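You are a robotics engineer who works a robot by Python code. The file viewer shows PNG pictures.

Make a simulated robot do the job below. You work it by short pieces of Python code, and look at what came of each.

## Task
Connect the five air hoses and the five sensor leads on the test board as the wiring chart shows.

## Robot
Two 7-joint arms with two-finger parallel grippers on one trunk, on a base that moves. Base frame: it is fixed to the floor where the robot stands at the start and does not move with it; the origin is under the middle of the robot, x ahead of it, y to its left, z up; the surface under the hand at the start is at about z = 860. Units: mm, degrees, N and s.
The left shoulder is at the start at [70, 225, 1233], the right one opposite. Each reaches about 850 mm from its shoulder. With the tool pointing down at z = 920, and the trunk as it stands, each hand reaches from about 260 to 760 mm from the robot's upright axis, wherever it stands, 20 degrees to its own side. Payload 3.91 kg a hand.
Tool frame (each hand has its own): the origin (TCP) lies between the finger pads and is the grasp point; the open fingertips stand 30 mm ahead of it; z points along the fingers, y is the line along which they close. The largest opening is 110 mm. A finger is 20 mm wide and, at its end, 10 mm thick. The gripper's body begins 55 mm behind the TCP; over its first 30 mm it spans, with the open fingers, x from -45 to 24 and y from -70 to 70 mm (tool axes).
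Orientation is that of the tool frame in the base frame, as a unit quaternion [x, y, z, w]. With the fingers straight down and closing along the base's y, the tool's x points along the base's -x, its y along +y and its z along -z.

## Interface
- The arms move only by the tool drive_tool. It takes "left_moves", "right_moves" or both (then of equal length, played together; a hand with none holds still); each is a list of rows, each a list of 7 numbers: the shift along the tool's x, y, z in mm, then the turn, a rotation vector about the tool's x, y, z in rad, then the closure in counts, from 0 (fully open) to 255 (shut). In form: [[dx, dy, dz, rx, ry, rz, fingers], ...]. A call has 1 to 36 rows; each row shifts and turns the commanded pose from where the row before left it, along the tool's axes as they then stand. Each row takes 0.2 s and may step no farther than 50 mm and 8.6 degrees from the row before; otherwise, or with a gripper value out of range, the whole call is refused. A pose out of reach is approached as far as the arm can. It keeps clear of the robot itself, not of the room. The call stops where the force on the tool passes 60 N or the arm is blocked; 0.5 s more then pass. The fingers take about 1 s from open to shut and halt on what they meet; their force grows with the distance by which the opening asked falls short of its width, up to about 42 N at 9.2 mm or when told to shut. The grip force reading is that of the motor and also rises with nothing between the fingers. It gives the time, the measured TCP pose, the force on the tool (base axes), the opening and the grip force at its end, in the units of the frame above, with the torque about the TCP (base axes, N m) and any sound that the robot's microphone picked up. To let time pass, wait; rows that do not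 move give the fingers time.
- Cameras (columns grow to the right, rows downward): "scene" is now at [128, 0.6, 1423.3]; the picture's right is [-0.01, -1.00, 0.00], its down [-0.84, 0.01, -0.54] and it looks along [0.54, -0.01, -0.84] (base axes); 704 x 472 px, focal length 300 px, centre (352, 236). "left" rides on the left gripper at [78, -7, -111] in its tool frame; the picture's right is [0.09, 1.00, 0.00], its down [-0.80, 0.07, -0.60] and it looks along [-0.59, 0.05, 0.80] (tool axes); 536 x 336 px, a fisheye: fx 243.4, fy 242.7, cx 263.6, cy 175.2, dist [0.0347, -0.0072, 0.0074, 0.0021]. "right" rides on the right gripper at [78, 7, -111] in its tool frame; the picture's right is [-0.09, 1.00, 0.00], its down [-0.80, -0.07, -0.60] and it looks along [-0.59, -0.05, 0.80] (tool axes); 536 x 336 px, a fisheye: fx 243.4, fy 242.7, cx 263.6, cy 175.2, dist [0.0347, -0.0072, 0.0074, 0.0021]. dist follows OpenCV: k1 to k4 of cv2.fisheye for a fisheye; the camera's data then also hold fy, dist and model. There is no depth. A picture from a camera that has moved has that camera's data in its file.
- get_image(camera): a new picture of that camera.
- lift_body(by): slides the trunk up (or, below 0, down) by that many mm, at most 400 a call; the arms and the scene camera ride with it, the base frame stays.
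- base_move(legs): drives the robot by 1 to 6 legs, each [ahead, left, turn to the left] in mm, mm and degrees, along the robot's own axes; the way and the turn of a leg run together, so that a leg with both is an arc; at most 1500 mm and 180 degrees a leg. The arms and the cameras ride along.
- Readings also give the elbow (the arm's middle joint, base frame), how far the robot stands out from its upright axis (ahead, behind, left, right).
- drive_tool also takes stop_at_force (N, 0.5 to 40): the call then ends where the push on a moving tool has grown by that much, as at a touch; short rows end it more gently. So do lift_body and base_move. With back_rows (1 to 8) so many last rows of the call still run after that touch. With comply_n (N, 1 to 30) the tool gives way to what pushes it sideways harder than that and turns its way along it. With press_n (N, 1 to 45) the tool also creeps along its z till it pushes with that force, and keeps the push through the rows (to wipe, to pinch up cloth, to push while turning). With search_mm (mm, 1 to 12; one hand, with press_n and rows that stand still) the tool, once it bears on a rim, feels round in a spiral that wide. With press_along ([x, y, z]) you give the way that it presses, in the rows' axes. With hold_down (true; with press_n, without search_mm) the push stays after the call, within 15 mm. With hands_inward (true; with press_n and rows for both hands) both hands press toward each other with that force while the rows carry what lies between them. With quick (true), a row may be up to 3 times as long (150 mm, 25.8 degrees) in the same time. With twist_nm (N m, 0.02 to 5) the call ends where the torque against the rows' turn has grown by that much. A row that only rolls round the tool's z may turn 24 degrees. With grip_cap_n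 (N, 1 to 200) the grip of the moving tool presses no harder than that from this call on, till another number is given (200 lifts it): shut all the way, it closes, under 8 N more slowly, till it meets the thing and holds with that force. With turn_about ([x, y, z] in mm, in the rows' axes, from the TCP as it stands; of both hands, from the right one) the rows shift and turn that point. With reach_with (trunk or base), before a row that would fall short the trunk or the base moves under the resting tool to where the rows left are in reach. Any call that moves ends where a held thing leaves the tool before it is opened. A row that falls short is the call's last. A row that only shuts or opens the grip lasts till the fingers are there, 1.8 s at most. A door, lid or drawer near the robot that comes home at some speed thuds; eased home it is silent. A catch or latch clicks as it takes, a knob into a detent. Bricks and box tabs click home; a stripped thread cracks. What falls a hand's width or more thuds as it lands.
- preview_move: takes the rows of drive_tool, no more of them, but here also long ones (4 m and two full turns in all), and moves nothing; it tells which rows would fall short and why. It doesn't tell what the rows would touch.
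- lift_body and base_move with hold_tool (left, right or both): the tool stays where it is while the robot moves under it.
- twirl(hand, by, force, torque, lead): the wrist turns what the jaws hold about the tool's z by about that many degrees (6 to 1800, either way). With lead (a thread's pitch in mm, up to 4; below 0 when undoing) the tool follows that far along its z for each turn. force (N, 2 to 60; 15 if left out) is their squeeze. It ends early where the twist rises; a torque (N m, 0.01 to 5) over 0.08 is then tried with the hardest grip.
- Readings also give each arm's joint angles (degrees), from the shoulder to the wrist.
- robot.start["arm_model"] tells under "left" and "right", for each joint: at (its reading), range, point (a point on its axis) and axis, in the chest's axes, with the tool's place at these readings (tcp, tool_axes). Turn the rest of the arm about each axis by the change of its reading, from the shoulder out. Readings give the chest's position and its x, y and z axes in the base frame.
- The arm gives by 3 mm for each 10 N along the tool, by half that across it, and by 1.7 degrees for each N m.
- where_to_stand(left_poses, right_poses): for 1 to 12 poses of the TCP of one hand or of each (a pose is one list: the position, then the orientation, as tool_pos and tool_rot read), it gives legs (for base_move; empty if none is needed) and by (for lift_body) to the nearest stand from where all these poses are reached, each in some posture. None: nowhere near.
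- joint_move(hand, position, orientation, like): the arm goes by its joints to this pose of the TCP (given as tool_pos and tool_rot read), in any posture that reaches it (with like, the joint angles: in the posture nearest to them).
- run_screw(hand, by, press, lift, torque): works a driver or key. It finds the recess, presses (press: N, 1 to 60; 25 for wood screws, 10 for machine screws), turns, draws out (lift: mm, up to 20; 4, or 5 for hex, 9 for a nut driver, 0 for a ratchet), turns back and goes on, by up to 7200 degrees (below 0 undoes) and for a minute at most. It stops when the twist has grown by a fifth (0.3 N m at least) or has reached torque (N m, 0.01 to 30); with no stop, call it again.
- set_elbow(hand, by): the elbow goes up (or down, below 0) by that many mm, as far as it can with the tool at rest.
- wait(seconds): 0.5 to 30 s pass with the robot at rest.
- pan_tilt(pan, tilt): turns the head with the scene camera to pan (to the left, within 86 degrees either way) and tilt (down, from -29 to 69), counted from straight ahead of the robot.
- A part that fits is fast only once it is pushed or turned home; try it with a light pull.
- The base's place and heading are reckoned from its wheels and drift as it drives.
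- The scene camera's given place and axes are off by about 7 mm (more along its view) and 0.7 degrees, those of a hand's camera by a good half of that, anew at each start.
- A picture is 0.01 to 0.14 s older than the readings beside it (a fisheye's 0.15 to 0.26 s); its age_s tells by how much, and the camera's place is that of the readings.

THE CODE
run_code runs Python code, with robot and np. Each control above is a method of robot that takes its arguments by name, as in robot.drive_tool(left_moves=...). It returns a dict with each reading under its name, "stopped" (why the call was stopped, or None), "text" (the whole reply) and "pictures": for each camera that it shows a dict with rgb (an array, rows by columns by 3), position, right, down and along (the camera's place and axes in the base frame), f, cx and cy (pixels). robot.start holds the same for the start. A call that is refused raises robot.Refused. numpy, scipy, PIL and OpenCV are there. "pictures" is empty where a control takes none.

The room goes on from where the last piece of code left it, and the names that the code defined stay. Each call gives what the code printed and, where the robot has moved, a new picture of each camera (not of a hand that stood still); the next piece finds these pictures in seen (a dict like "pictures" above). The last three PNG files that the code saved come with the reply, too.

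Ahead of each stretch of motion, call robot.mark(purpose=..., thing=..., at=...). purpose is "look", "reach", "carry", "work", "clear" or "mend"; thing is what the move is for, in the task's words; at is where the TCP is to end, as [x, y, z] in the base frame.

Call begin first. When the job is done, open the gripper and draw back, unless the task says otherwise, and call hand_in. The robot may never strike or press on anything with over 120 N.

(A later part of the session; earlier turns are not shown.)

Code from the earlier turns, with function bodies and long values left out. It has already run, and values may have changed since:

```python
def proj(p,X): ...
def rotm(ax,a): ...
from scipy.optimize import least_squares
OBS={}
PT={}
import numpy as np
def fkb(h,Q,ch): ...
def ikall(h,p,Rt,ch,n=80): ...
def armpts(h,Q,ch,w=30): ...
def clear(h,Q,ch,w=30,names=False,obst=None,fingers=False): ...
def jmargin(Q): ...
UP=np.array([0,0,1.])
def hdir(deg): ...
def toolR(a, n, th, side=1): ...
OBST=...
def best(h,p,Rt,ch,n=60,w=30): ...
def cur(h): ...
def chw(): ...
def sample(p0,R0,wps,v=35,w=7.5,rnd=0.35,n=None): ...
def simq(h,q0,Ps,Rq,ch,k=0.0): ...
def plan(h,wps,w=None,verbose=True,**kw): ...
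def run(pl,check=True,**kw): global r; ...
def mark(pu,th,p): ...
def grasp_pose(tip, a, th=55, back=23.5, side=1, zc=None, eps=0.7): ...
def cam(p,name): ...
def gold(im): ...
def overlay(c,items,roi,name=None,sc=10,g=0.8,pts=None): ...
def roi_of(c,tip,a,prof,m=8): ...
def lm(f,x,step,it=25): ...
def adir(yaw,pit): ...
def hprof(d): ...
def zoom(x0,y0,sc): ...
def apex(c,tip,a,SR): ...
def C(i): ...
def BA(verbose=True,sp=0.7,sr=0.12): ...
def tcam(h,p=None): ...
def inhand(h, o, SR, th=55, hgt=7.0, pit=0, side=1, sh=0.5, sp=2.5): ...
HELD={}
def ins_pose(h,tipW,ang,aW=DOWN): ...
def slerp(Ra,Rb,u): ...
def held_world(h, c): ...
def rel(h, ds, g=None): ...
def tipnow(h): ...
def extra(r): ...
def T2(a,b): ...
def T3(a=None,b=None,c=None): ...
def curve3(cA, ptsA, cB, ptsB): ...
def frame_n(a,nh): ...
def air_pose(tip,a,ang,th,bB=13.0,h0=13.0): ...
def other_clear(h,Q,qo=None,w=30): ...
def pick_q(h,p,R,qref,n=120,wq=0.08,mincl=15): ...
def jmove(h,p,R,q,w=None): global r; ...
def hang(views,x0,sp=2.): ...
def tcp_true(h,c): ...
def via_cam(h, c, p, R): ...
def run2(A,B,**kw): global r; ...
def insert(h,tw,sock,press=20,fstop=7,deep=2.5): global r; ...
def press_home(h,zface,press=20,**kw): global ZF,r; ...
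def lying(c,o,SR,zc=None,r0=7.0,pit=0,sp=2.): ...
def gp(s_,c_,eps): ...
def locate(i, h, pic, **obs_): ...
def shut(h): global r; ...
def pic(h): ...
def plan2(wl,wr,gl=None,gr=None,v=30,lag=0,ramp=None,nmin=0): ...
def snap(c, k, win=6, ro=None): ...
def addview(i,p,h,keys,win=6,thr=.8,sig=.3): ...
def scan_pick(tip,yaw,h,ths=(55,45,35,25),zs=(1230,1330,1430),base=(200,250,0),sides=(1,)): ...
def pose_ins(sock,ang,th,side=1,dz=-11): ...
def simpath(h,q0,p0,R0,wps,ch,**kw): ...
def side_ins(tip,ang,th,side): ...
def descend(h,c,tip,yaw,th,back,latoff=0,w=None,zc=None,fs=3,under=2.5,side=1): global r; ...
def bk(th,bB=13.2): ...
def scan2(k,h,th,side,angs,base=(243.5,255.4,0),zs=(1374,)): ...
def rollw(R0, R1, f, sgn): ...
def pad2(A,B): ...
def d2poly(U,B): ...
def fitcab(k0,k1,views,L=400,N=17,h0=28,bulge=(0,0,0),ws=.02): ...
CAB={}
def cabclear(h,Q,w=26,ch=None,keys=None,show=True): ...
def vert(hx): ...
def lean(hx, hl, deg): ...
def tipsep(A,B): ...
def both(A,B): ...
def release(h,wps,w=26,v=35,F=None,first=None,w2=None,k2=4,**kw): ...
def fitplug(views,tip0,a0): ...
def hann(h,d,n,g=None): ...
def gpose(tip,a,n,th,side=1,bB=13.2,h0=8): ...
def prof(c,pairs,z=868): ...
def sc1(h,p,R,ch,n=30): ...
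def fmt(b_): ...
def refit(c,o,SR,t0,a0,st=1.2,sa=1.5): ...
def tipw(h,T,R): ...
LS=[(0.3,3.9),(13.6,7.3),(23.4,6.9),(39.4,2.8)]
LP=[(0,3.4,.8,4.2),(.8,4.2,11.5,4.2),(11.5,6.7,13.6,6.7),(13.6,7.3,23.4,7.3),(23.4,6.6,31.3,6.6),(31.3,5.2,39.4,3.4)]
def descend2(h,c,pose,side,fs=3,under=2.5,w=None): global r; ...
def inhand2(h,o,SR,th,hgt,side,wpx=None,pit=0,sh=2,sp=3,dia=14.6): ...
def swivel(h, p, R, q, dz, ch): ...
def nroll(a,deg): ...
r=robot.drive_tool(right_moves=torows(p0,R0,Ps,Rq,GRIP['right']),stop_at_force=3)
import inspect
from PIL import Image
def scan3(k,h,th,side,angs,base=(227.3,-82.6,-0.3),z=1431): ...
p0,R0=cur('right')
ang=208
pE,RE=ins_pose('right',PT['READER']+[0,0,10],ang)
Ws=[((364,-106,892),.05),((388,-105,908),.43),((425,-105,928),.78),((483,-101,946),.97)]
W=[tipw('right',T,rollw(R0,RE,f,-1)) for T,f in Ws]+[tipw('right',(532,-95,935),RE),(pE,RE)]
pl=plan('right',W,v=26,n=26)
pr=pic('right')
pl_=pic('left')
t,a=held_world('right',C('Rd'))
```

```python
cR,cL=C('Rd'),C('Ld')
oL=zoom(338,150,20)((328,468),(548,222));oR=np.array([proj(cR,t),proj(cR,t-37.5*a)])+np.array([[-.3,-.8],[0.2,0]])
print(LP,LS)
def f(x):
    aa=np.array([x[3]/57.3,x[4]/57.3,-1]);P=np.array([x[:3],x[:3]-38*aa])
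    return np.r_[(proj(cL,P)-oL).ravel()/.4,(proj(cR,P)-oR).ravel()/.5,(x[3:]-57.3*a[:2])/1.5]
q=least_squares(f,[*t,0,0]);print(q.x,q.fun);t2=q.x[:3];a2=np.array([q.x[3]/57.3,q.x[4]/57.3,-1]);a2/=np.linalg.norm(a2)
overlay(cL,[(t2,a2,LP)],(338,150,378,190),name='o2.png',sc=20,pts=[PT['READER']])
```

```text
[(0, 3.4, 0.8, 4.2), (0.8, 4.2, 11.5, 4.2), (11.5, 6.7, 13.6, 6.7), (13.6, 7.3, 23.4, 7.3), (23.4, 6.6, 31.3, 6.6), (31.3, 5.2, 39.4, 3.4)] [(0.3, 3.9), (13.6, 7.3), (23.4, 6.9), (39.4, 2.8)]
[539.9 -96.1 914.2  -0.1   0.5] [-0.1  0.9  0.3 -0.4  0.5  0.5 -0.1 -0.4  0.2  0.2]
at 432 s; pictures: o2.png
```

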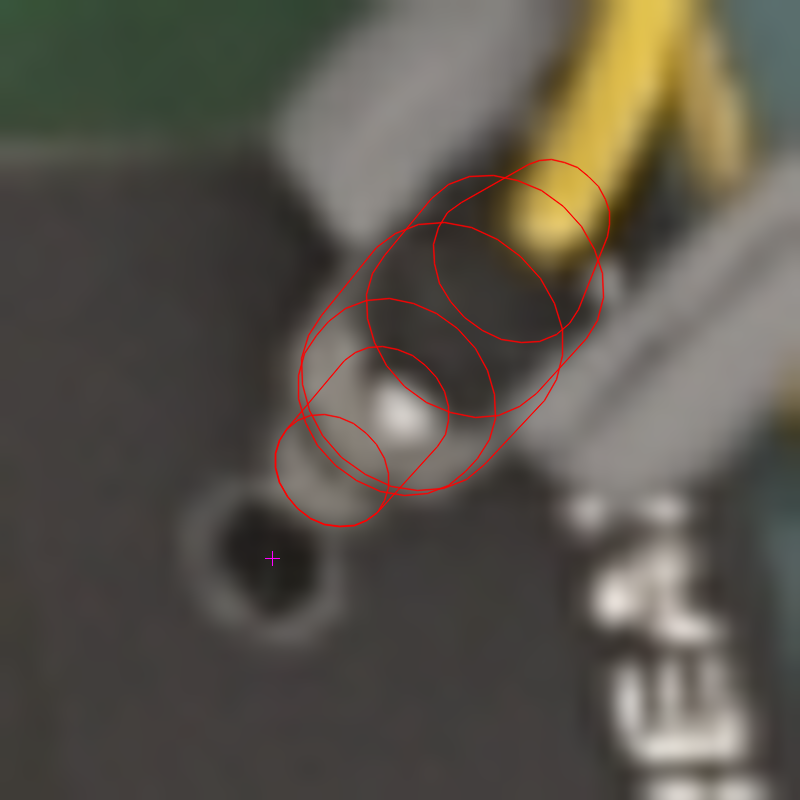

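```python
tw=t2+[0.3,0.2,-0.5]
mark('work','READER lead plug into READER',cur('right')[0]+[0,0,-23])
print(insert('right',tw,PT['READER']))
pl_=pic('left');ps=pic('scene')
Image.fromarray(pl_['rgb']).resize((1072,672),Image.LANCZOS).save('l.png')
Image.fromarray(ps['rgb'][290:410,280:500]).resize((1320,720),Image.LANCZOS).save('s.png')
```

```text
depth 4.5 [0.2, -0.3, 1.4] None stopped in row 13 (r
pressed depth 11.9 [-2.6, -4.2, 16.1] HEARD snap None
True
at 436 s; pictures: scene, right, l.png, s.png
```

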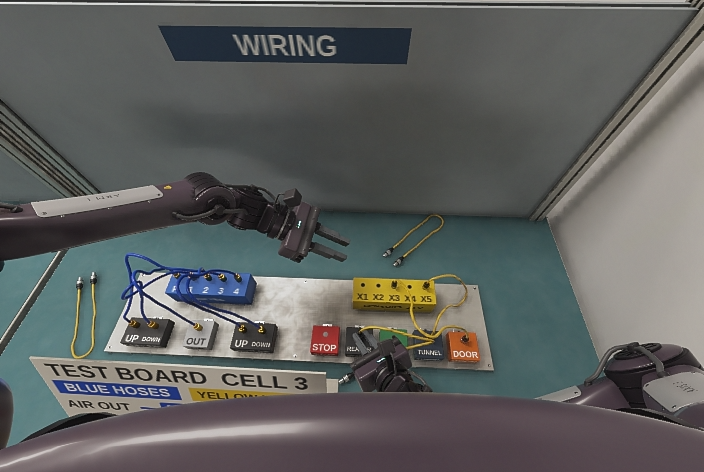

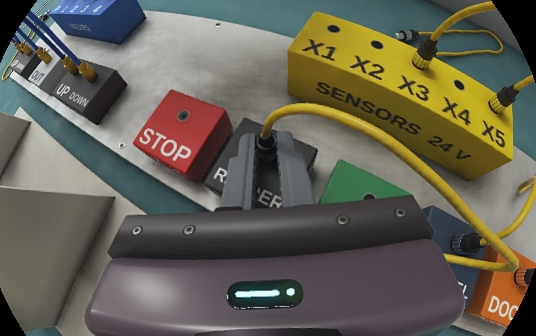

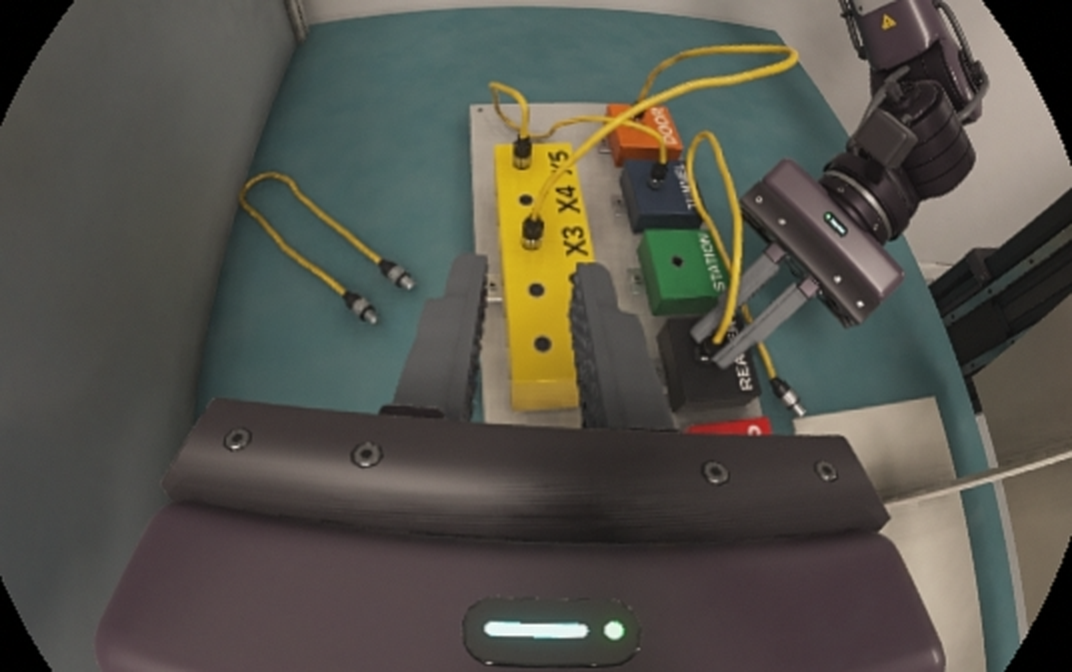

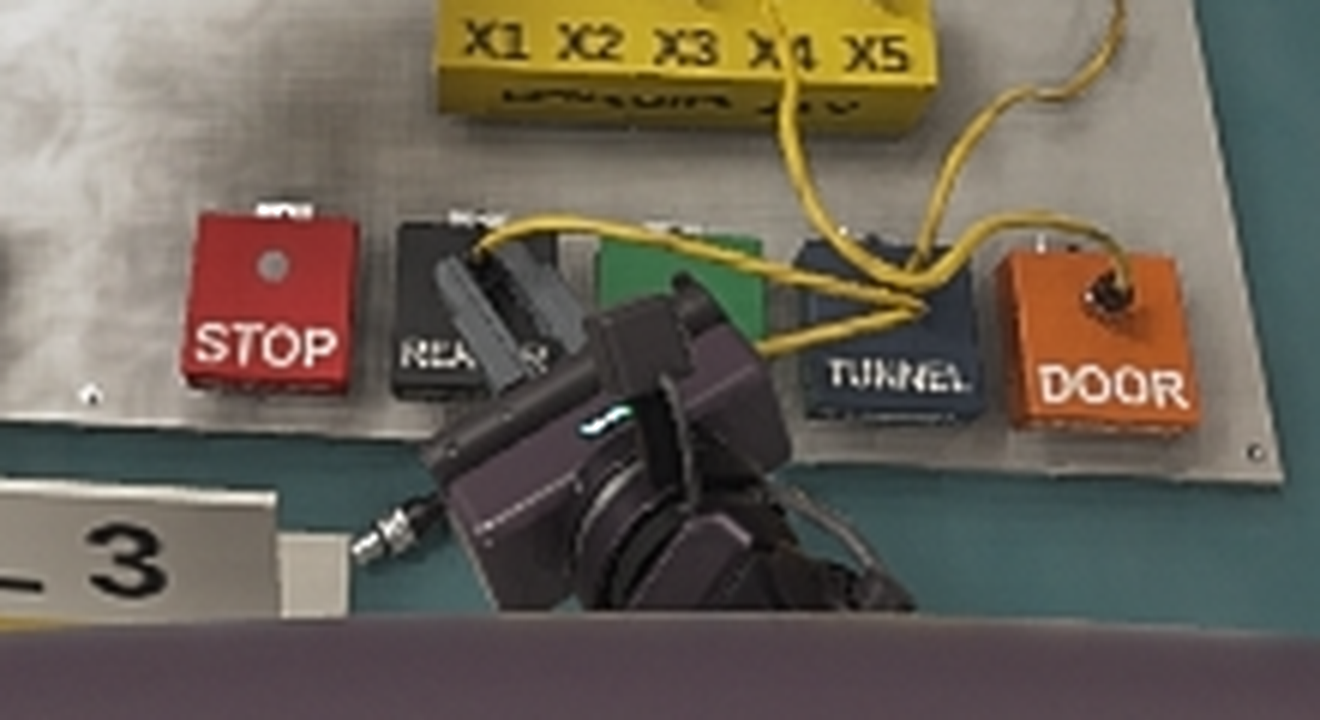

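```python
addview('Le',pl_,'left',['X1','X2','X4','STATION'],win=6);BA(False,sp=1.5,sr=.25)
overlay(C('Le'),[],(370,170,420,220),name='o1.png',sc=16)
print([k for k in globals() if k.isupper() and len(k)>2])
try: print(OBST)
except Exception as e: print(e)
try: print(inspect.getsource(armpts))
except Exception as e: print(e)
```

```text
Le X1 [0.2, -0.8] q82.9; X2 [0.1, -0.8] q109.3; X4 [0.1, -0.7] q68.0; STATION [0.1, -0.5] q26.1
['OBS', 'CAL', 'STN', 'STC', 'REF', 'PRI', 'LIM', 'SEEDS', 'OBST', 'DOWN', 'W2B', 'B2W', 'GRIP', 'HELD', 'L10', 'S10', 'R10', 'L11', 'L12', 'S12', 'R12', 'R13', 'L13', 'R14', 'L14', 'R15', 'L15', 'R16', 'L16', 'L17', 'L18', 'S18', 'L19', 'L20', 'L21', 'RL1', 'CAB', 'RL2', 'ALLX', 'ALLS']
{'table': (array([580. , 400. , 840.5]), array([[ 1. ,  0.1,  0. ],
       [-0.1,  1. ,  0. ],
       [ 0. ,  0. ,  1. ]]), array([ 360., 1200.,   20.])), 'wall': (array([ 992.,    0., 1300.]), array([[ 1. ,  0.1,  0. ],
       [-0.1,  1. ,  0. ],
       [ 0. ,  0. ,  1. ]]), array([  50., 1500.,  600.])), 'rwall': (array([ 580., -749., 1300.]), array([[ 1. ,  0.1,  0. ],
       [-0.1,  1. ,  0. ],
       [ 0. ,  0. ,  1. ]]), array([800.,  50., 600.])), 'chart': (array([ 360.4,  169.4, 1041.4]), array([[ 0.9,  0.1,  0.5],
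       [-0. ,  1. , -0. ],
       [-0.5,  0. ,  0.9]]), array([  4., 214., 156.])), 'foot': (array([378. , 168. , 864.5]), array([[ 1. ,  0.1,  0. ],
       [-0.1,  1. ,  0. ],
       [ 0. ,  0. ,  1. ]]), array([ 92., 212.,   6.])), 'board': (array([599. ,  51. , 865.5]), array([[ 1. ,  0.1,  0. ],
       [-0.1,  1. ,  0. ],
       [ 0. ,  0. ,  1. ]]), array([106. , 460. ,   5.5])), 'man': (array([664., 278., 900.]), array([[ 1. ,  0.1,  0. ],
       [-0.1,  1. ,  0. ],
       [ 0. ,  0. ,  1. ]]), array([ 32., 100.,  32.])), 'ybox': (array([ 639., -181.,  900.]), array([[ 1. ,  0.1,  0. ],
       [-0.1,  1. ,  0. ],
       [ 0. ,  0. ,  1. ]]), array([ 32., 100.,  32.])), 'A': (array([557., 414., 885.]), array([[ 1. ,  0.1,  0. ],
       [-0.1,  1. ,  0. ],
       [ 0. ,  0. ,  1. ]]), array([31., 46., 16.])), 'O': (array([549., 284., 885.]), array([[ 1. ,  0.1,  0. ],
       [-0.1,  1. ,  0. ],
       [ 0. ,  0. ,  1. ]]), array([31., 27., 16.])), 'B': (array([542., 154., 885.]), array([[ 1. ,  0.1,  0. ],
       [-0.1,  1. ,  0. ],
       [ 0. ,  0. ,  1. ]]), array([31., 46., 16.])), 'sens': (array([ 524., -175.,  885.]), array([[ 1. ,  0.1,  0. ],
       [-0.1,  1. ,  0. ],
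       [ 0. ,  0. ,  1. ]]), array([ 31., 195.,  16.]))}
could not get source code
at 436 s; pictures: o1.png
```

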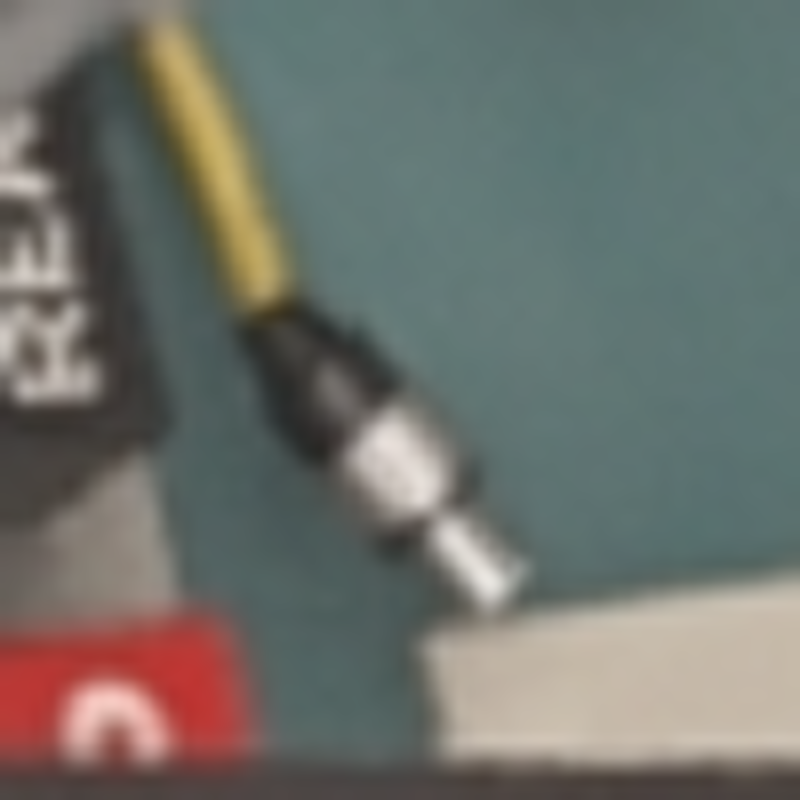

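```python
o=zoom(370,170,16)((503,585),(428,510),(368,428),(268,310))
tb,yb,pb=lying(C('Le'),o,LS,r0=7.2)
# fit the loop of the READER lead
Bl=zoom(0,0,2)((718,340),(732,300),(740,240),(736,190),(722,150),(706,133),(694,145),(692,175),(702,210),(722,255),(745,310),(762,345),(773,378))
Bs=zoom(280,290,6)((478,252),(510,228),(560,220),(640,235),(740,262),(840,285),(900,298),(922,308),(880,322),(820,337),(765,350),(600,410),(440,500))
Br=zoom(0,0,1)((266,135),(274,114),(295,108),(330,113),(370,128),(410,152),(450,188),(490,232),(520,262),(500,266),(450,258))
a0=PT['READER']+[0,0,28];b0=tb-39.4*adir(yb,pb)
X0=np.array([a0,[535,-105,965],[530,-150,985],[525,-200,975],[515,-250,950],[510,-265,915],[500,-230,890],[485,-180,875],[475,-130,868],b0])
from scipy.interpolate import interp1d
X0=interp1d(np.linspace(0,1,len(X0)),X0,axis=0)(np.linspace(0,1,23))
views=[(C('Le'),Bl,1),(cam(ps,'scene'),Bs,1),(cam(seen['right'],'right'),Br,0)]
def f(x):
    X=np.vstack([a0,x.reshape(-1,3),b0]);e=[]
    for c,B,w in views:
        U=proj(c,X);e+=[d2poly(B,U)]+([d2poly(U[1:-1],B)] if w else [])
    s=np.linalg.norm(np.diff(X,axis=0),axis=1)
    return np.concatenate(e+[(s-s.mean())*.5,(np.diff(X,2,axis=0)*.1).ravel()])
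q=least_squares(f,X0[1:-1].ravel(),loss='soft_l1',max_nfev=80);X=np.vstack([a0,q.x.reshape(-1,3),b0]);print(q.cost,np.linalg.norm(np.diff(X,axis=0),axis=1).sum(),X.round().astype(int).tolist())
CAB['l3']=np.vstack([PT['READER'],X[:-4]])
for th in(20,30,36,42,48,55):
    for side in(1,-1):
        pg,Rg=grasp_pose(tb,hdir(yb),th=th,back=bk(th)+.6,side=side,eps=0)
        b_=best('right',pg,Rg,chw(),40)
        if b_: print(th,side,np.round(b_[0]).astype(int),int(b_[1]),b_[2],int(b_[3]),end='');cabclear('right',[b_[0]],24,keys=['l2','l3'])
```

```text
lying [444.1 -46.8 866.7 120.2  -1.3] res [ 0.9  1.7  0.3 -1.2 -0.1  0.1 -1.  -0.5 -0.2 -0.7]
9.6945199182393 411.19338371939824 [[539, -95, 930], [540, -99, 948], [540, -106, 965], [540, -122, 974], [533, -135, 986], [530, -153, 991], [524, -171, 991], [519, -189, 988], [515, -207, 985], [513, -225, 980], [511, -243, 975], [511, -251, 958], [512, -243, 942], [511, -230, 930], [508, -213, 922], [505, -196, 917], [500, -179, 912], [496, -162, 906], [492, -146, 897], [485, -129, 893], [477, -112, 886], [470, -96, 878], [464, -81, 868]]
20 1 [-19  -2 -19  96 -62 -77 138] 28 sens 21  cables {'l2': (-33, 0, 81), 'l3': (-9, 0, 32)}
20 -1 [ 39  27 -93  98 -54 -29  23] 35 sens 30  cables {'l2': (-1, 0, 83), 'l3': (-14, 0, 67)}
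30 1 [  72   17 -137  100  -18   -4 -137] 17 sens 9  cables {'l2': (-26, 0, 83), 'l3': (-7, 0, 65)}
30 -1 [  47   30 -103   97  -42  -13   22] 23 sens 41  cables {'l2': (-30, 0, 83), 'l3': (-7, 0, 65)}
36 1 [  71   19 -138   98  -13    3 -141] 10 sens 9  cables {'l2': (-40, 0, 83), 'l3': (-18, 0, 66)}
36 -1 [ 21  31 -68  92 -59 -18   2] 8 sens 25  cables {'l2': (-38, 0, 83), 'l3': (-18, 0, 66)}
42 1 [  49   33 -107   93  -34    4 -162] 1 sens 9  cables {'l2': (-30, 0, 83), 'l3': (-33, 0, 66)}
42 -1 [  57   30 -120   94  -26    7   24] -7 sens 27  cables {'l2': (-30, 0, 83), 'l3': (-33, 0, 66)}
48 1 [  56   30 -121   91  -22   15 -157] -7 sens 14  cables {'l2': (-17, 0, 83), 'l3': (-44, 0, 66)}
48 -1 [ 26  33 -76  86 -54   2   0] -23 sens 30  cables {'l2': (-14, 0, 83), 'l3': (-44, 0, 66)}
55 1 [  61   26 -132   86   -8   26 -151] -17 sens 14  cables {'l2': (-15, 0, 83), 'l3': (-29, 0, 66)}
55 -1 [ 31  33 -82  82 -50  14  -1] -41 sens 33  cables {'l2': (-7, 0, 83), 'l3': (-29, 0, 66)}
at 436 s; pictures: none, as the robot has not moved
```

```python
def best2(h,p,R,w=24,keys=('l1','l2','l3'),n=120,top=3,ch=None):
    ch=chw() if ch is None else ch
    Q=ikall(h,p,R,ch,n)
    if not len(Q): print('none');return
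    cl,nm=clear(h,Q,ch,w,True);jm=jmargin(Q);E=fkb(h,Q,ch)[2][:,3]
    cc=np.array([[cabclear(h,[q],w,ch,[k],False) for k in keys] for q in Q])
    sc=np.minimum(cl,25)+np.minimum(jm,15)+np.minimum(cc,20).sum(1);keep=[]
    for j in np.argsort(-sc):
        if all(np.abs(Q[j]-Q[k]).max()>20 for k in keep): keep.append(j)
    for j in keep[:top]: print('  ',np.round(Q[j]).astype(int),'cl',int(cl[j]),nm[j],'jm',int(jm[j]),'cab',cc[j].tolist(),'elbow',E[j].astype(int))
for th in(-10,0,8,15):
    pg,Rg=grasp_pose(tb,hdir(yb),th=th,back=bk(abs(th))+.6 if th>=0 else 14,side=1,eps=0);print(th,pg)
    best2('right',pg,Rg,top=4)
```

```text
-10 [443.5 -45.9 887.8]
   [  4  11 -70  94 -22 -91 151] cl -2 chart jm 21 cab [164, 60, 58] elbow [ 324 -353 1133]
   [   8    3  -63   84  -76  -90 -161] cl -2 chart jm 7 cab [153, 36, 58] elbow [ 347 -313 1133]
   [  4  12 -75  94   2 -91 132] cl -12 chart jm 24 cab [174, 75, 58] elbow [ 324 -357 1133]
   [  4   9 -66  91 -43 -91 169] cl -2 chart jm 3 cab [157, 47, 58] elbow [ 328 -342 1132]
0 [456.  -67.4 890. ]
   [  60    4 -119   95  -61  -32 -120] cl 24 chart jm 22 cab [151, 71, 21] elbow [ 552 -316 1270]
   [ -4  13 -52  98 -42 -83 154] cl 24 chart jm 17 cab [137, 22, 21] elbow [ 288 -364 1133]
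   [ -7  14 -54 100 -20 -84 134] cl 24 chart jm 30 cab [149, 40, 21] elbow [ 271 -368 1135]
   [ -9  13 -57 100   5 -84 113] cl 21 chart jm 30 cab [151, 66, 21] elbow [ 261 -365 1136]
8 [458.1 -70.9 891.1]
   [-18   8 -41 102 -13 -81 113] cl 38 sens jm 31 cab [138, 36, 8] elbow [ 218 -341 1141]
   [-20   5 -44 102  17 -81  86] cl 33 chart jm 28 cab [138, 60, 8] elbow [ 206 -326 1143]
   [  66    8 -126   99  -47  -25 -124] cl 38 sens jm 21 cab [138, 56, 8] elbow [ 566 -337 1298]
   [  31   20  -84   95  -67  -48 -152] cl 38 sens jm 17 cab [138, 13, 8] elbow [ 449 -397 1184]
15 [459.8 -73.8 891.6]
   [-25  -1 -28 102 -19 -81 103] cl 33 sens jm 22 cab [123, 24, -2] elbow [ 186 -299 1150]
   [  66   14 -125  100  -40  -20 -132] cl 33 sens jm 21 cab [123, 27, -2] elbow [ 561 -370 1298]
   [-27  -4 -31 102  10 -81  77] cl 22 self jm 19 cab [123, 33, -2] elbow [ 176 -283 1156]
   [-27  -7 -33 101  31 -80  57] cl 8 self jm 16 cab [123, 33, -2] elbow [ 176 -265 1158]
at 436 s; pictures: none, as the robot has not moved
```

```python
for th in(25,30,36):
    pg,Rg=grasp_pose(tb,hdir(yb),th=th,back=bk(th)+.6,side=1,eps=0);print(th,pg)
    best2('right',pg,Rg,top=3)
for base in[(227.3,-82.6,0),(227.3,20,0),(227.3,120,0),(227.3,20,15)]:
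    print(base)
    scan2('X4','right',30,1,(330,340,350),base=base,zs=(1444,1380,1320))
```

```text
25 [461.9 -77.6 891.4]
   [  69   18 -131  100  -27  -10 -138] cl 23 sens jm 16 cab [101, -10, -8] elbow [ 562 -391 1312]
   [  26   29  -76   96  -58  -30 -169] cl 23 sens jm 3 cab [101, -23, -8] elbow [ 420 -442 1188]
   [ -6  11 -31  93 -76 -57 166] cl 23 sens jm 6 cab [72, -38, -8] elbow [ 285 -361 1133]
30 [462.9 -79.2 891. ]
   [  66   22 -129   99  -25   -5 -143] cl 17 sens jm 18 cab [86, -27, -7] elbow [ 552 -411 1303]
   [  28   31  -78   95  -55  -22 -170] cl 17 sens jm 2 cab [86, -35, -7] elbow [ 427 -452 1196]
   [ -1  16 -36  91 -75 -46 169] cl 17 sens jm 3 cab [67, -46, -7] elbow [ 307 -385 1138]
36 [463.9 -81.  890.1]
   [ -6   9 -24  87 -82 -47 161] cl 10 sens jm 2 cab [42, -25, -18] elbow [ 286 -353 1132]
   [  65   25 -128   97  -21    1 -147] cl 10 sens jm 18 cab [68, -40, -18] elbow [ 544 -424 1299]
   [  40   33  -94   95  -45   -8 -166] cl 10 sens jm 6 cab [68, -40, -18] elbow [ 464 -461 1228]
(227.3, -82.6, 0)
X4 right th 30 side 1 h 330  [51ybox/3 [53, 7, -143, 8, 40, 107, 62]] [51ybox/7 [64, 15, -139, 28, 68, 108, 92]] [51ybox/6 [74, 20, -140, 43, 78, 107, 106]]
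X4 right th 30 side 1 h 340  [54wall/2 [50, -1, 26, 4, -19, -113, -143]] [54wall/3 [65, 11, -144, 25, 59, 112, 80]] [54wall/2 [76, 16, -144, 42, 67, 110, 92]]
(227.3, 20, 0)
X4 right th 30 side 1 h 330  [51ybox/3 [65, 24, -142, 28, 58, 111, 75]] [51ybox/3 [76, 30, -144, 44, 67, 111, 88]]
(227.3, 120, 0)
(227.3, 20, 15)
X4 right th 30 side 1 h 330  [51ybox/6 [49, 36, -133, 21, 65, 109, 74]] [51ybox/3 [63, 45, -142, 41, 81, 107, 92]]
X4 right th 30 side 1 h 340  [54wall/4 [52, 33, -141, 20, 61, 110, 66]] [54wall/2 [65, 41, -144, 40, 78, 112, 86]]
at 436 s; pictures: none, as the robot has not moved
```

```python
th1=4
pg,Rg=grasp_pose(tb,hdir(yb),th=th1,back=bk(th1)-1,side=1,eps=0);print(pg)
p0,R0=cur('right')
for W in [[(np.array([462,-120,972.]),rollw(R0,Rg,.35,-1)),(np.array([452,-90,965.]),rollw(R0,Rg,.85,-1)),(pg+[0,0,42],Rg)],
          [(np.array([455,-122,965.]),rollw(R0,Rg,.3,-1)),(np.array([445,-95,955.]),rollw(R0,Rg,.8,-1)),(pg+[0,0,42],Rg)]]:
    pl=release('right',W,w=24,v=25,first=-42*R0[:,2])
    cabclear('right',pl['Q'],24,keys=['l1','l2','l3']);print(other_clear('right',pl['Q']).min());print(np.round(pl['Q'][::2]).astype(int))
    print(robot.preview_move(right_moves=pl['rows'])['text'])
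```

```text
[456.3 -67.8 890.6]
plan 18 rows ok False clear 5 chart@13 jm 0 qend [  -3    8  -44   99  -84  -83 -172]
  cables {'l1': (66, 0, 32), 'l2': (13, 17, 80), 'l3': (6, 0, 62)}
122.19317078846291
[[  24   36 -116  106   62  -34 -147]
 [  24   39 -118  113   65  -36 -155]
 [  27   41 -119  118   60  -44 -165]
 [  34   40 -123  122   54  -56 -171]
 [  36   43 -116  125   29  -62 -166]
 [  24   44  -92  125  -10  -65 -158]
 [   8   34  -66  121  -49  -71 -154]
 [  -7   14  -43  112  -84  -83 -158]
 [  -5    8  -42  102  -84  -85 -172]]
every row is in reach
plan 18 rows ok False clear 4 chart@13 jm 0 qend [  -3    8  -44   99  -84  -83 -172]
  cables {'l1': (66, 0, 32), 'l2': (13, 17, 80), 'l3': (6, 0, 62)}
122.19317078847175
[[  24   36 -116  106   62  -34 -147]
 [  23   39 -118  112   65  -36 -155]
 [  26   40 -120  118   62  -44 -167]
 [  35   38 -127  121   58  -56 -171]
 [  37   42 -120  124   31  -61 -165]
 [  28   43  -99  124   -5  -65 -158]
 [  13   36  -74  120  -42  -70 -154]
 [   1   20  -54  111  -75  -77 -155]
 [  -5    8  -42  101  -84  -84 -172]]
every row is in reach
at 436 s; pictures: scene
```

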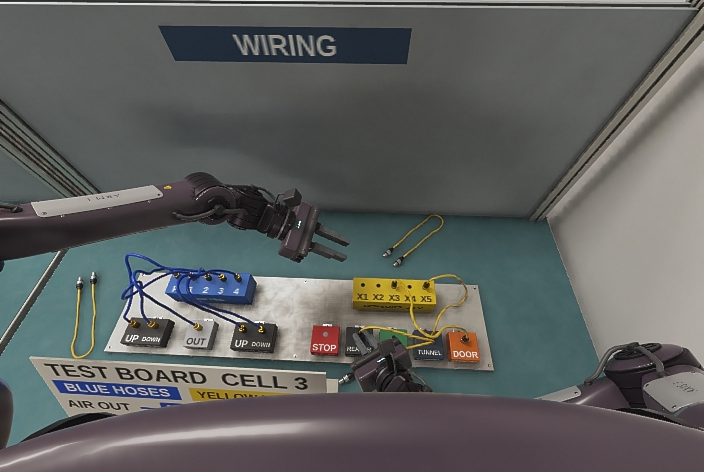

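```python
for dz in(42,25):
    print(dz);best2('right',pg+[0,0,dz],Rg,top=4)
for thx in(10,15):
    pgx,Rgx=grasp_pose(tb,hdir(yb),th=thx,back=bk(thx),side=1,eps=0)
    print('th',thx);best2('right',pgx+[0,0,30],Rgx,top=4)
```

```text
42
   [-13   5 -37 104 -60 -90 157] cl 14 chart jm 15 cab [148, 20, 33] elbow [ 245 -326 1134]
   [-15  10 -43 108 -28 -89 132] cl 14 chart jm 25 cab [153, 41, 33] elbow [ 234 -348 1138]
   [-15  11 -48 109  -7 -89 116] cl 14 chart jm 25 cab [153, 59, 33] elbow [ 234 -357 1139]
   [  70    4 -122  104  -57  -25 -114] cl 12 chart jm 24 cab [153, 82, 33] elbow [ 577 -320 1319]
25
   [  65    6 -120  101  -58  -28 -119] cl 22 chart jm 26 cab [150, 81, 24] elbow [ 565 -330 1295]
   [-12   9 -42 103 -43 -86 146] cl 21 chart jm 25 cab [144, 20, 24] elbow [ 250 -348 1135]
   [-14  11 -48 106  -8 -86 117] cl 21 chart jm 28 cab [150, 53, 24] elbow [ 236 -357 1138]
   [  39   16  -91   98  -75  -48 -136] cl 22 chart jm 8 cab [150, 43, 24] elbow [ 481 -377 1200]
th 10
   [-22   5 -44 107  19 -86  83] cl 29 chart jm 28 cab [140, 59, 15] elbow [ 200 -325 1145]
   [-22   5 -37 107 -11 -86 107] cl 29 chart jm 28 cab [140, 45, 15] elbow [ 200 -328 1145]
   [  70   10 -124  105  -48  -23 -122] cl 29 chart jm 22 cab [140, 59, 15] elbow [ 574 -348 1318]
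   [-20   4 -33 106 -36 -85 128] cl 29 chart jm 27 cab [140, 18, 15] elbow [ 210 -324 1142]
th 15
   [  32   25  -81  102  -68  -41 -152] cl 33 chart jm 16 cab [131, 32, 7] elbow [ 449 -422 1194]
   [-27  -1 -28 108 -17 -85 102] cl 32 self jm 21 cab [131, 33, 7] elbow [ 178 -295 1154]
   [  72   13 -127  106  -41  -19 -126] cl 33 chart jm 20 cab [131, 41, 7] elbow [ 575 -365 1327]
   [-27  -2 -35 108  16 -85  75] cl 29 self jm 21 cab [131, 41, 7] elbow [ 176 -292 1155]
at 436 s; pictures: none, as the robot has not moved
```

```python
th1=9
pg,Rg=grasp_pose(tb,hdir(yb),th=th1,back=bk(th1)-1,side=1,eps=0);print(pg)
p0,R0=cur('right');ch=chw()
for pm,hx,hl,ld in[((445,-120,950),230,240,22),((445,-115,945),245,260,18),((445,-120,950),220,230,28)]:
    Rm=lean(hx,hl,ld);pm=np.array(pm,float)
    pl=release('right',[(pm,Rm)],w=24,v=25,first=-42*R0[:,2])
    cabclear('right',pl['Q'],24,keys=['l1','l2','l3']);q=pl['Q'][-1];print(' elbow',fkb('right',q[None],ch)[2][0,3].round())
    for dz in(60,100):
        q2=swivel('right',pm,Rm,q,dz,ch);print('  dz',dz,q2.round(),clear('right',q2[None],ch,24,True))
        Ps,Rq=sample(pm,Rm,[(pg+[0,0,30],Rg)],v=25);Q,OK=simq('right',q2,Ps,Rq,ch);cl,nm=clear('right',Q,ch,24,True)
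        print('    ',OK.all(),cl.min().round(),nm[cl.argmin()],jmargin(Q).min().round(),Q[-1].round(),end='');cabclear('right',Q,24,keys=['l2','l3'])
```

```text
[457.5 -70.  891.2]
plan 9 rows ok True clear 36 sens@0 jm 20 qend [  32   47  -96  123  -23  -54 -110]
  cables {'l1': (66, 0, 32), 'l2': (27, 6, 64), 'l3': (6, 0, 62)}
 elbow [ 410. -518. 1241.]
  dz 60 [  62.   35. -127.  124.  -20.  -50.  -85.] (array([53.3]), array(['chart'], dtype='<U5'))
     True 29.0 chart 19.0 [  73.    6. -128.  105.  -46.  -22. -118.]  cables {'l2': (30, 0, 64), 'l3': (2, 6, 32)}
  dz 100 [  75.   24. -140.  124.  -16.  -48.  -71.] (array([53.3]), array(['chart'], dtype='<U5'))
     True 29.0 chart 7.0 [  84.   -5. -140.  106.  -34.  -15. -107.]  cables {'l2': (30, 0, 64), 'l3': (2, 6, 32)}
plan 11 rows ok True clear 36 sens@0 jm 20 qend [  40   41  -97  119  -43  -46 -104]
  cables {'l1': (66, 0, 32), 'l2': (27, 6, 64), 'l3': (6, 0, 62)}
 elbow [ 448. -496. 1244.]
  dz 60 [  64.   32. -123.  120.  -34.  -40.  -89.] (array([58.5]), array(['chart'], dtype='<U5'))
     True 29.0 chart 21.0 [  71.    8. -126.  104.  -48.  -23. -119.]  cables {'l2': (30, 0, 66), 'l3': (1, 4, 32)}
  dz 100 [  75.   23. -135.  121.  -27.  -37.  -79.] (array([58.5]), array(['chart'], dtype='<U5'))
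     True 29.0 chart 10.0 [  81.   -1. -137.  106.  -38.  -17. -110.]  cables {'l2': (30, 0, 66), 'l3': (1, 4, 32)}
plan 8 rows ok True clear 35 sens@0 jm 20 qend [  30   49 -106  124    7  -54 -123]
  cables {'l1': (66, 0, 32), 'l2': (34, 6, 64), 'l3': (6, 0, 62)}
 elbow [ 400. -526. 1243.]
  dz 60 [  64.   33. -139.  124.    6.  -55.  -90.] (array([51.4]), array(['chart'], dtype='<U5'))
     True 29.0 chart 9.0 [  77.    3. -132.  105.  -42.  -19. -114.]  cables {'l2': (34, 0, 64), 'l3': (3, 8, 32)}
  dz 100 [  76.   19. -150.  124.    4.  -56.  -70.] (array([51.4]), array(['chart'], dtype='<U5'))
     True 29.0 chart 1.0 [  86.   -7. -142.  106.  -31.  -14. -105.]  cables {'l2': (34, 0, 64), 'l3': (3, 8, 32)}
at 436 s; pictures: none, as the robot has not moved
```

```python
for pm,hx,hl,ld in[((442,-120,950),232,250,22),((440,-112,948),245,262,18)]:
    Rm=lean(hx,hl,ld);pm=np.array(pm,float)
    pl=release('right',[(pm,Rm),(np.array([442,-88,938.]),slerp(Rm,Rg,.8)),(pg+[0,0,28],Rg)],w=24,v=25,first=-42*R0[:,2])
    cabclear('right',pl['Q'],24,keys=['l1','l2','l3']);print(np.round(pl['Q'][::2]).astype(int))
    print(robot.preview_move(right_moves=pl['rows'])['text'])
```

```text
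plan 19 rows ok True clear 23 chart@15 jm 20 qend [  51   18 -104  102  -63  -35 -134]
  cables {'l1': (66, 0, 32), 'l2': (26, 6, 64), 'l3': (6, 0, 62)}
[[  24   36 -116  106   62  -34 -147]
 [  24   40 -118  113   61  -36 -151]
 [  31   46 -117  120   39  -45 -142]
 [  35   49 -108  124    3  -50 -123]
 [  37   46  -99  122  -30  -48 -106]
 [  41   41  -99  120  -41  -45 -109]
 [  44   35  -99  117  -50  -43 -114]
 [  47   30 -101  113  -57  -40 -120]
 [  50   23 -102  107  -62  -37 -128]
 [  51   18 -104  102  -63  -35 -134]]
every row is in reach
plan 18 rows ok True clear 22 chart@15 jm 20 qend [  50   18 -103  102  -63  -36 -135]
  cables {'l1': (67, 0, 32), 'l2': (27, 6, 64), 'l3': (6, 0, 62)}
[[  24   36 -116  106   62  -34 -147]
 [  25   40 -118  113   61  -36 -151]
 [  32   46 -117  120   39  -44 -145]
 [  37   48 -110  123    5  -49 -129]
 [  38   44  -99  121  -34  -48 -109]
 [  41   37  -97  118  -50  -44 -107]
 [  45   32  -98  115  -56  -42 -114]
 [  48   27 -100  111  -61  -39 -122]
 [  50   20 -102  104  -63  -36 -132]]
every row is in reach
at 436 s; pictures: scene
```

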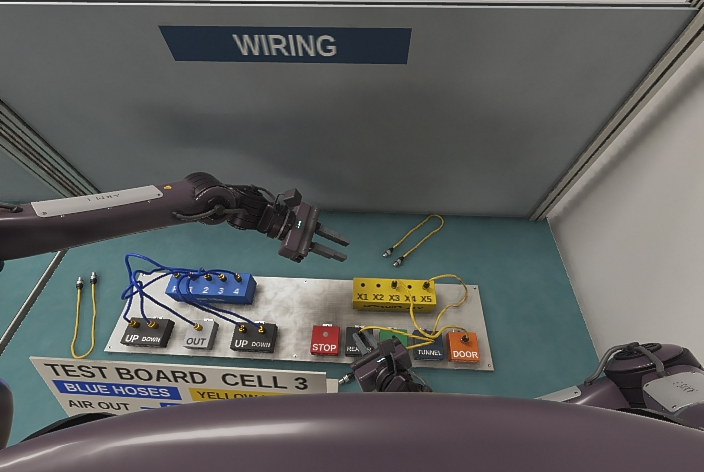

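```python
Rm=lean(232,250,22);pm=np.array((442,-120,950.))
pl=release('right',[(pm,Rm),(np.array([444,-92,936.]),slerp(Rm,Rg,.8)),(pg+[0,0,26],Rg)],w=24,v=25,first=-42*R0[:,2])
cabclear('right',pl['Q'],24,keys=['l1','l2','l3'])
mark('reach','READER lead, second plug',pg+[0,0,26])
print(run(pl))
pr=pic('right');pl_=pic('left')
Image.fromarray(pl_['rgb']).resize((1072,672),Image.LANCZOS).save('l.png')
c=cam(pr,'right')
overlay(c,[(tb,adir(yb,pb),LP)],(222,70,312,170),name='o1.png',sc=9)
```

```text
plan 19 rows ok True clear 26 chart@15 jm 20 qend [  51   18 -104  102  -63  -35 -135]
  cables {'l1': (66, 0, 32), 'l2': (26, 6, 64), 'l3': (6, 0, 62)}
right t 441.6 stop None pos [457.9 -70.1 919.2] F [0.3, -0.6, 0.5] w 24.1 gf 0.1 q [  51   18 -103  102  -64  -35 -134] elb [521.5, -385.5, 1246.3] chest z 1429.6 {}
  err [ 0.4 -0.1  2. ] rot [-0.4  0.6  0.3]
True
at 442 s; pictures: scene, right, l.png, o1.png
```

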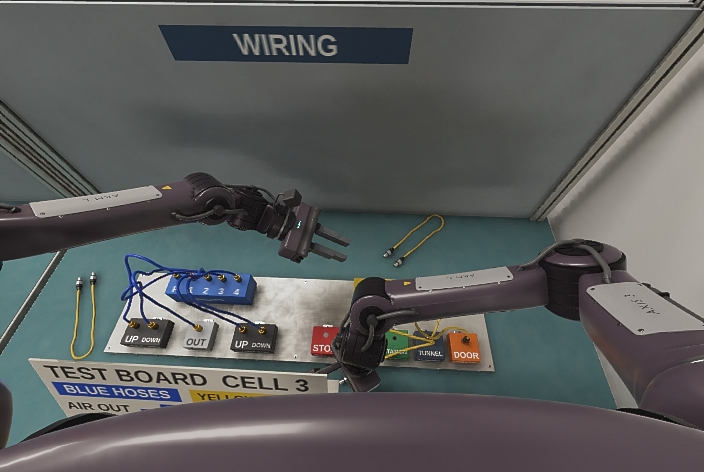

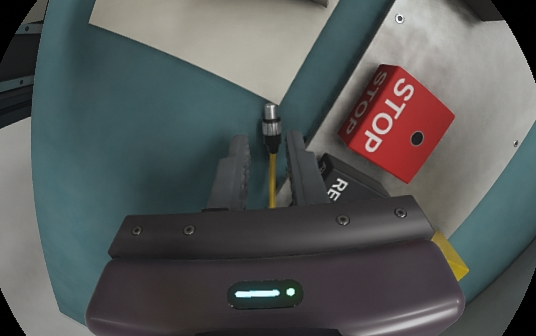

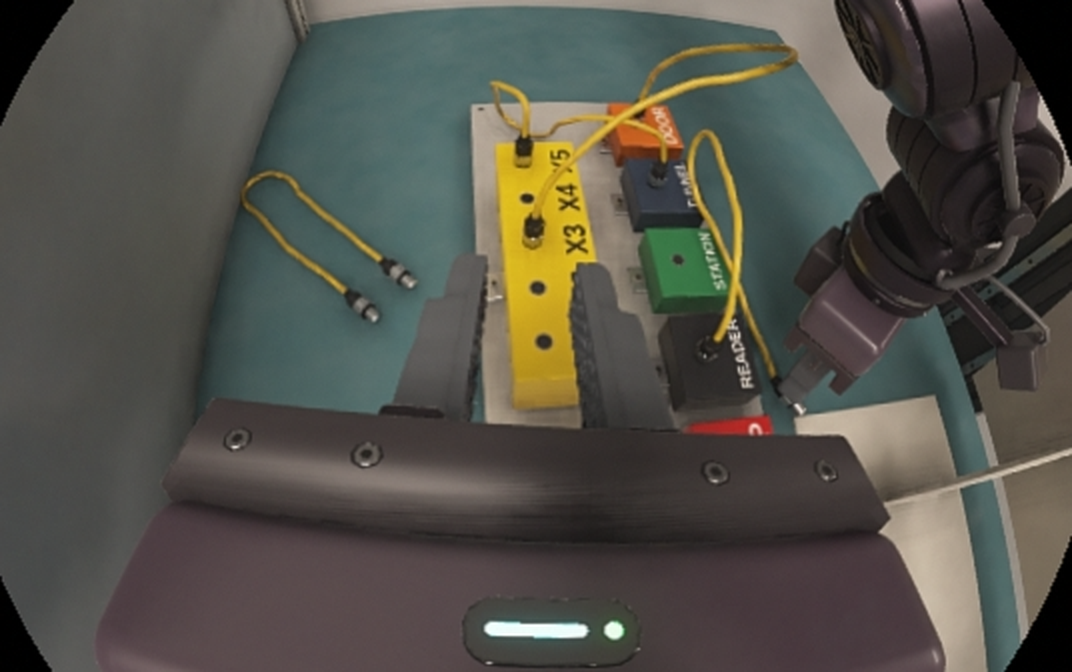

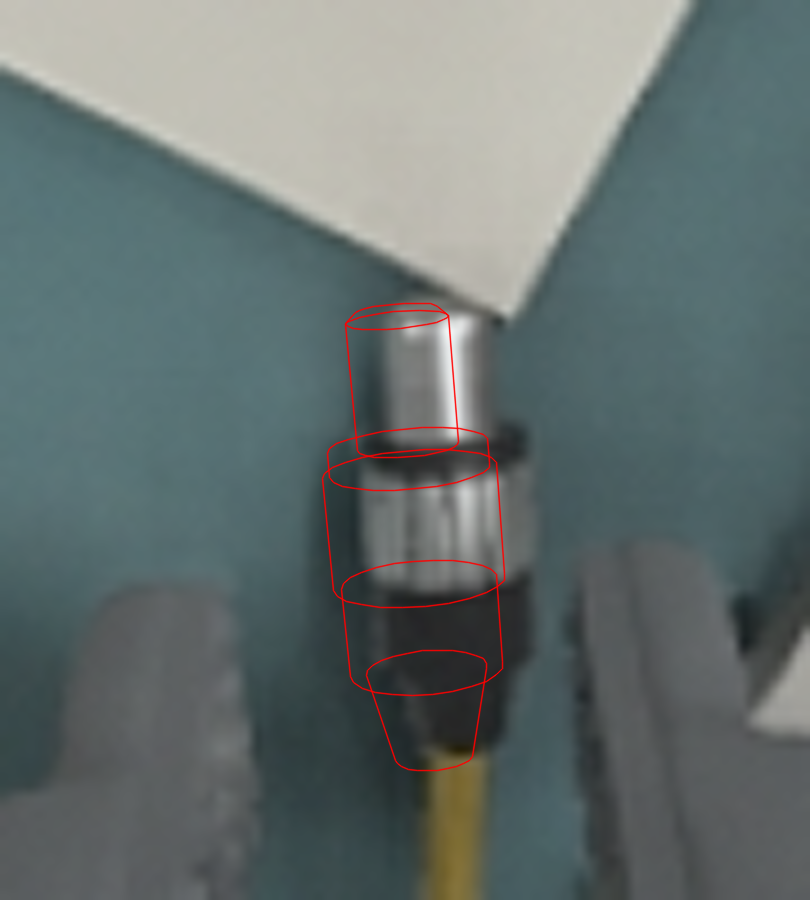

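```python
o=zoom(222,70,9)((432,300),(447,470),(455,590),(458,752))
tb,yb,pb=lying(c,o,LS,r0=7.2)
for tip,yw in[((368,-118),105),((355,-110),110),((345,-110),115),((365,-100),100)]:
    pgx,Rgx=grasp_pose(np.array([*tip,867.2]),hdir(yw),th=55,back=bk(55)+.6,side=1,eps=0);print(tip,yw)
    best2('right',pgx,Rgx,w=18,top=2)
```

```text
lying [446.1 -43.9 867.1 119.   -1. ] res [ 0.7  0.4 -0.6  0.6 -0.9 -0.8  0.8 -0.2  0.3 -0.5]
(368, -118) 105
   [-24  32 -21  95 -68  -8 155] cl 17 sens jm 16 cab [54, 35, 37] elbow [ 210 -461 1186]
   [  53   46 -138  101    7   15 -159] cl 17 sens jm 8 cab [54, 35, 37] elbow [ 464 -517 1285]
(355, -110) 110
   [-17  38 -34  95 -62  -4 159] cl 20 sens jm 12 cab [61, 25, 35] elbow [ 244 -487 1193]
   [  51   45 -134  101    0   15 -162] cl 20 sens jm 9 cab [61, 28, 35] elbow [ 464 -513 1280]
(345, -110) 115
   [  55   41 -139  101    0   17 -162] cl 21 sens jm 8 cab [65, 20, 33] elbow [ 483 -499 1283]
   [-14  38 -37  94 -65  -5 158] cl 21 sens jm 13 cab [65, 14, 33] elbow [ 257 -485 1189]
(365, -100) 100
   [-30  27 -16  96 -65 -11 154] cl 22 table jm 18 cab [70, 54, 45] elbow [ 181 -439 1186]
   [  45   48 -131  102    7   11 -160] cl 22 table jm 11 cab [70, 54, 45] elbow [ 442 -523 1271]
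at 442 s; pictures: none, as the robot has not moved
```

```python
mark('reach','READER lead, second plug',pg)
d=descend('right',c,tb,yb,9,bk(9)-1.5,side=1)
if abs(d)<3: shut('right')
Rn=toolR(np.array([1.,0,0]),UP,9,1);A_=np.array([-10,0,30.]);HELD['right']=(A_+Rn.T@np.array([bk(9)-1.5,0,7.2]),Rn.T@np.array([1.,0,0]))
p0,R0=cur('right');T0=tipnow('right');print(T0)
for tip,yw in[((372,-125),104),((365,-115),104),((380,-130),100)]:
    R1=rotm(UP,np.radians(yw-yb))@R0
    W=[tipw('right',T0+[0,-22,3],R0),tipw('right',((T0[0]+tip[0])/2+5,tip[1]+18,T0[2]+4),slerp(R0,R1,.6)),tipw('right',(*tip,T0[2]+1),R1)]
    pl=plan('right',W,v=18);cabclear('right',pl['Q'],13,keys=['l2','l3'])
    pgx,Rgx=grasp_pose(np.array([*tip,867.2]),hdir(yw),th=55,back=bk(55)+.6,side=1,eps=0);best2('right',pgx,Rgx,w=18,top=2)
```

```text
corner z 860.4 [-0.7, -0.2, 0.3] stopped in row 11  xy err [-2.2 -1.4] [  49.   18. -106.   98.  -58.  -36. -138.]
shut 12.3 42.3 [-0.9, -0.1, 0.2]
[445.2 -43.8 867.2]
plan 9 rows ok True clear 20 chart@7 jm 27 qend [  43   36 -113  115  -41  -49 -136]
  cables {'l2': (11, 4, 81), 'l3': (-2, 1, 32)}
   [-25  33 -20  95 -67  -6 156] cl 15 sens jm 16 cab [52, 36, 35] elbow [ 209 -465 1189]
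   [  51   48 -136  101    5   16 -160] cl 15 sens jm 11 cab [52, 36, 35] elbow [ 454 -525 1287]
plan 9 rows ok True clear 8 chart@7 jm 27 qend [  42   34 -113  115  -42  -50 -134]
  cables {'l2': (15, 4, 81), 'l3': (-2, 1, 32)}
   [-26  31 -19  95 -67  -8 155] cl 22 table jm 16 cab [60, 41, 41] elbow [ 202 -457 1187]
   [  52   46 -138  102    8   14 -159] cl 22 table jm 8 cab [60, 41, 41] elbow [ 461 -517 1283]
plan 9 rows ok True clear 28 chart@7 jm 27 qend [  43   38 -112  115  -40  -49 -134]
  cables {'l2': (9, 4, 83), 'l3': (-2, 1, 32)}
   [-28  32 -16  95 -66  -6 156] cl 16 sens jm 16 cab [54, 43, 36] elbow [ 197 -462 1191]
   [  52   49 -138  101   10   15 -158] cl 16 sens jm 9 cab [54, 43, 36] elbow [ 452 -528 1289]
at 446 s; pictures: scene, right
```

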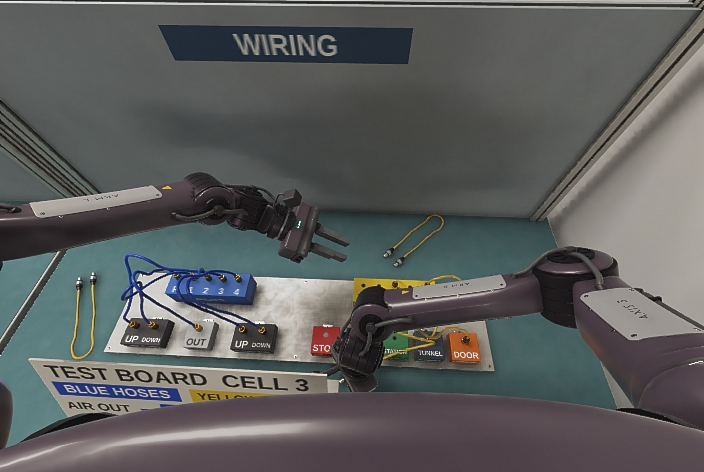

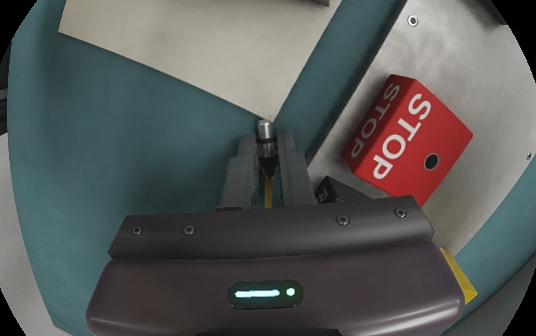

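```python
tip,yw=(368,-131),102
R1=rotm(UP,np.radians(yw-yb))@R0
W=[tipw('right',T0+[-8,-22,4],R0),tipw('right',(405,-108,T0[2]+5),slerp(R0,R1,.65)),tipw('right',(*tip,T0[2]+1),R1)]
pl=plan('right',W,v=16);cabclear('right',pl['Q'],13,keys=['l2','l3'])
mark('carry','READER lead, second plug into the open',W[-1][0])
print(run(pl));print(tipnow('right'))
pr=pic('right');pl_=pic('left')
Image.fromarray(pl_['rgb']).resize((1072,672),Image.LANCZOS).save('l.png')
overlay(cam(pr,'right'),[(*held_world('right',cam(pr,'right')),LP)],(222,95,312,195),name='o1.png',sc=9)
```

```text
plan 10 rows ok True clear 21 chart@6 jm 27 qend [  43   38 -114  116  -39  -49 -136]
  cables {'l2': (13, 5, 81), 'l3': (2, 1, 32)}
right t 448.6 stop None pos [ 375.  -156.6  891.4] F [-0.1, 0.4, 0.0] w 12.3 gf 42.0 q [  43   38 -114  116  -39  -50 -135] elb [461.7, -482.3, 1240.0] chest z 1429.3 {}
  err [ 1.6  0.1 -0.8] rot [-0.1  0.2 -0. ]
True
[ 369.6 -130.9  867.4]
at 449 s; pictures: scene, right, l.png, o1.png
```

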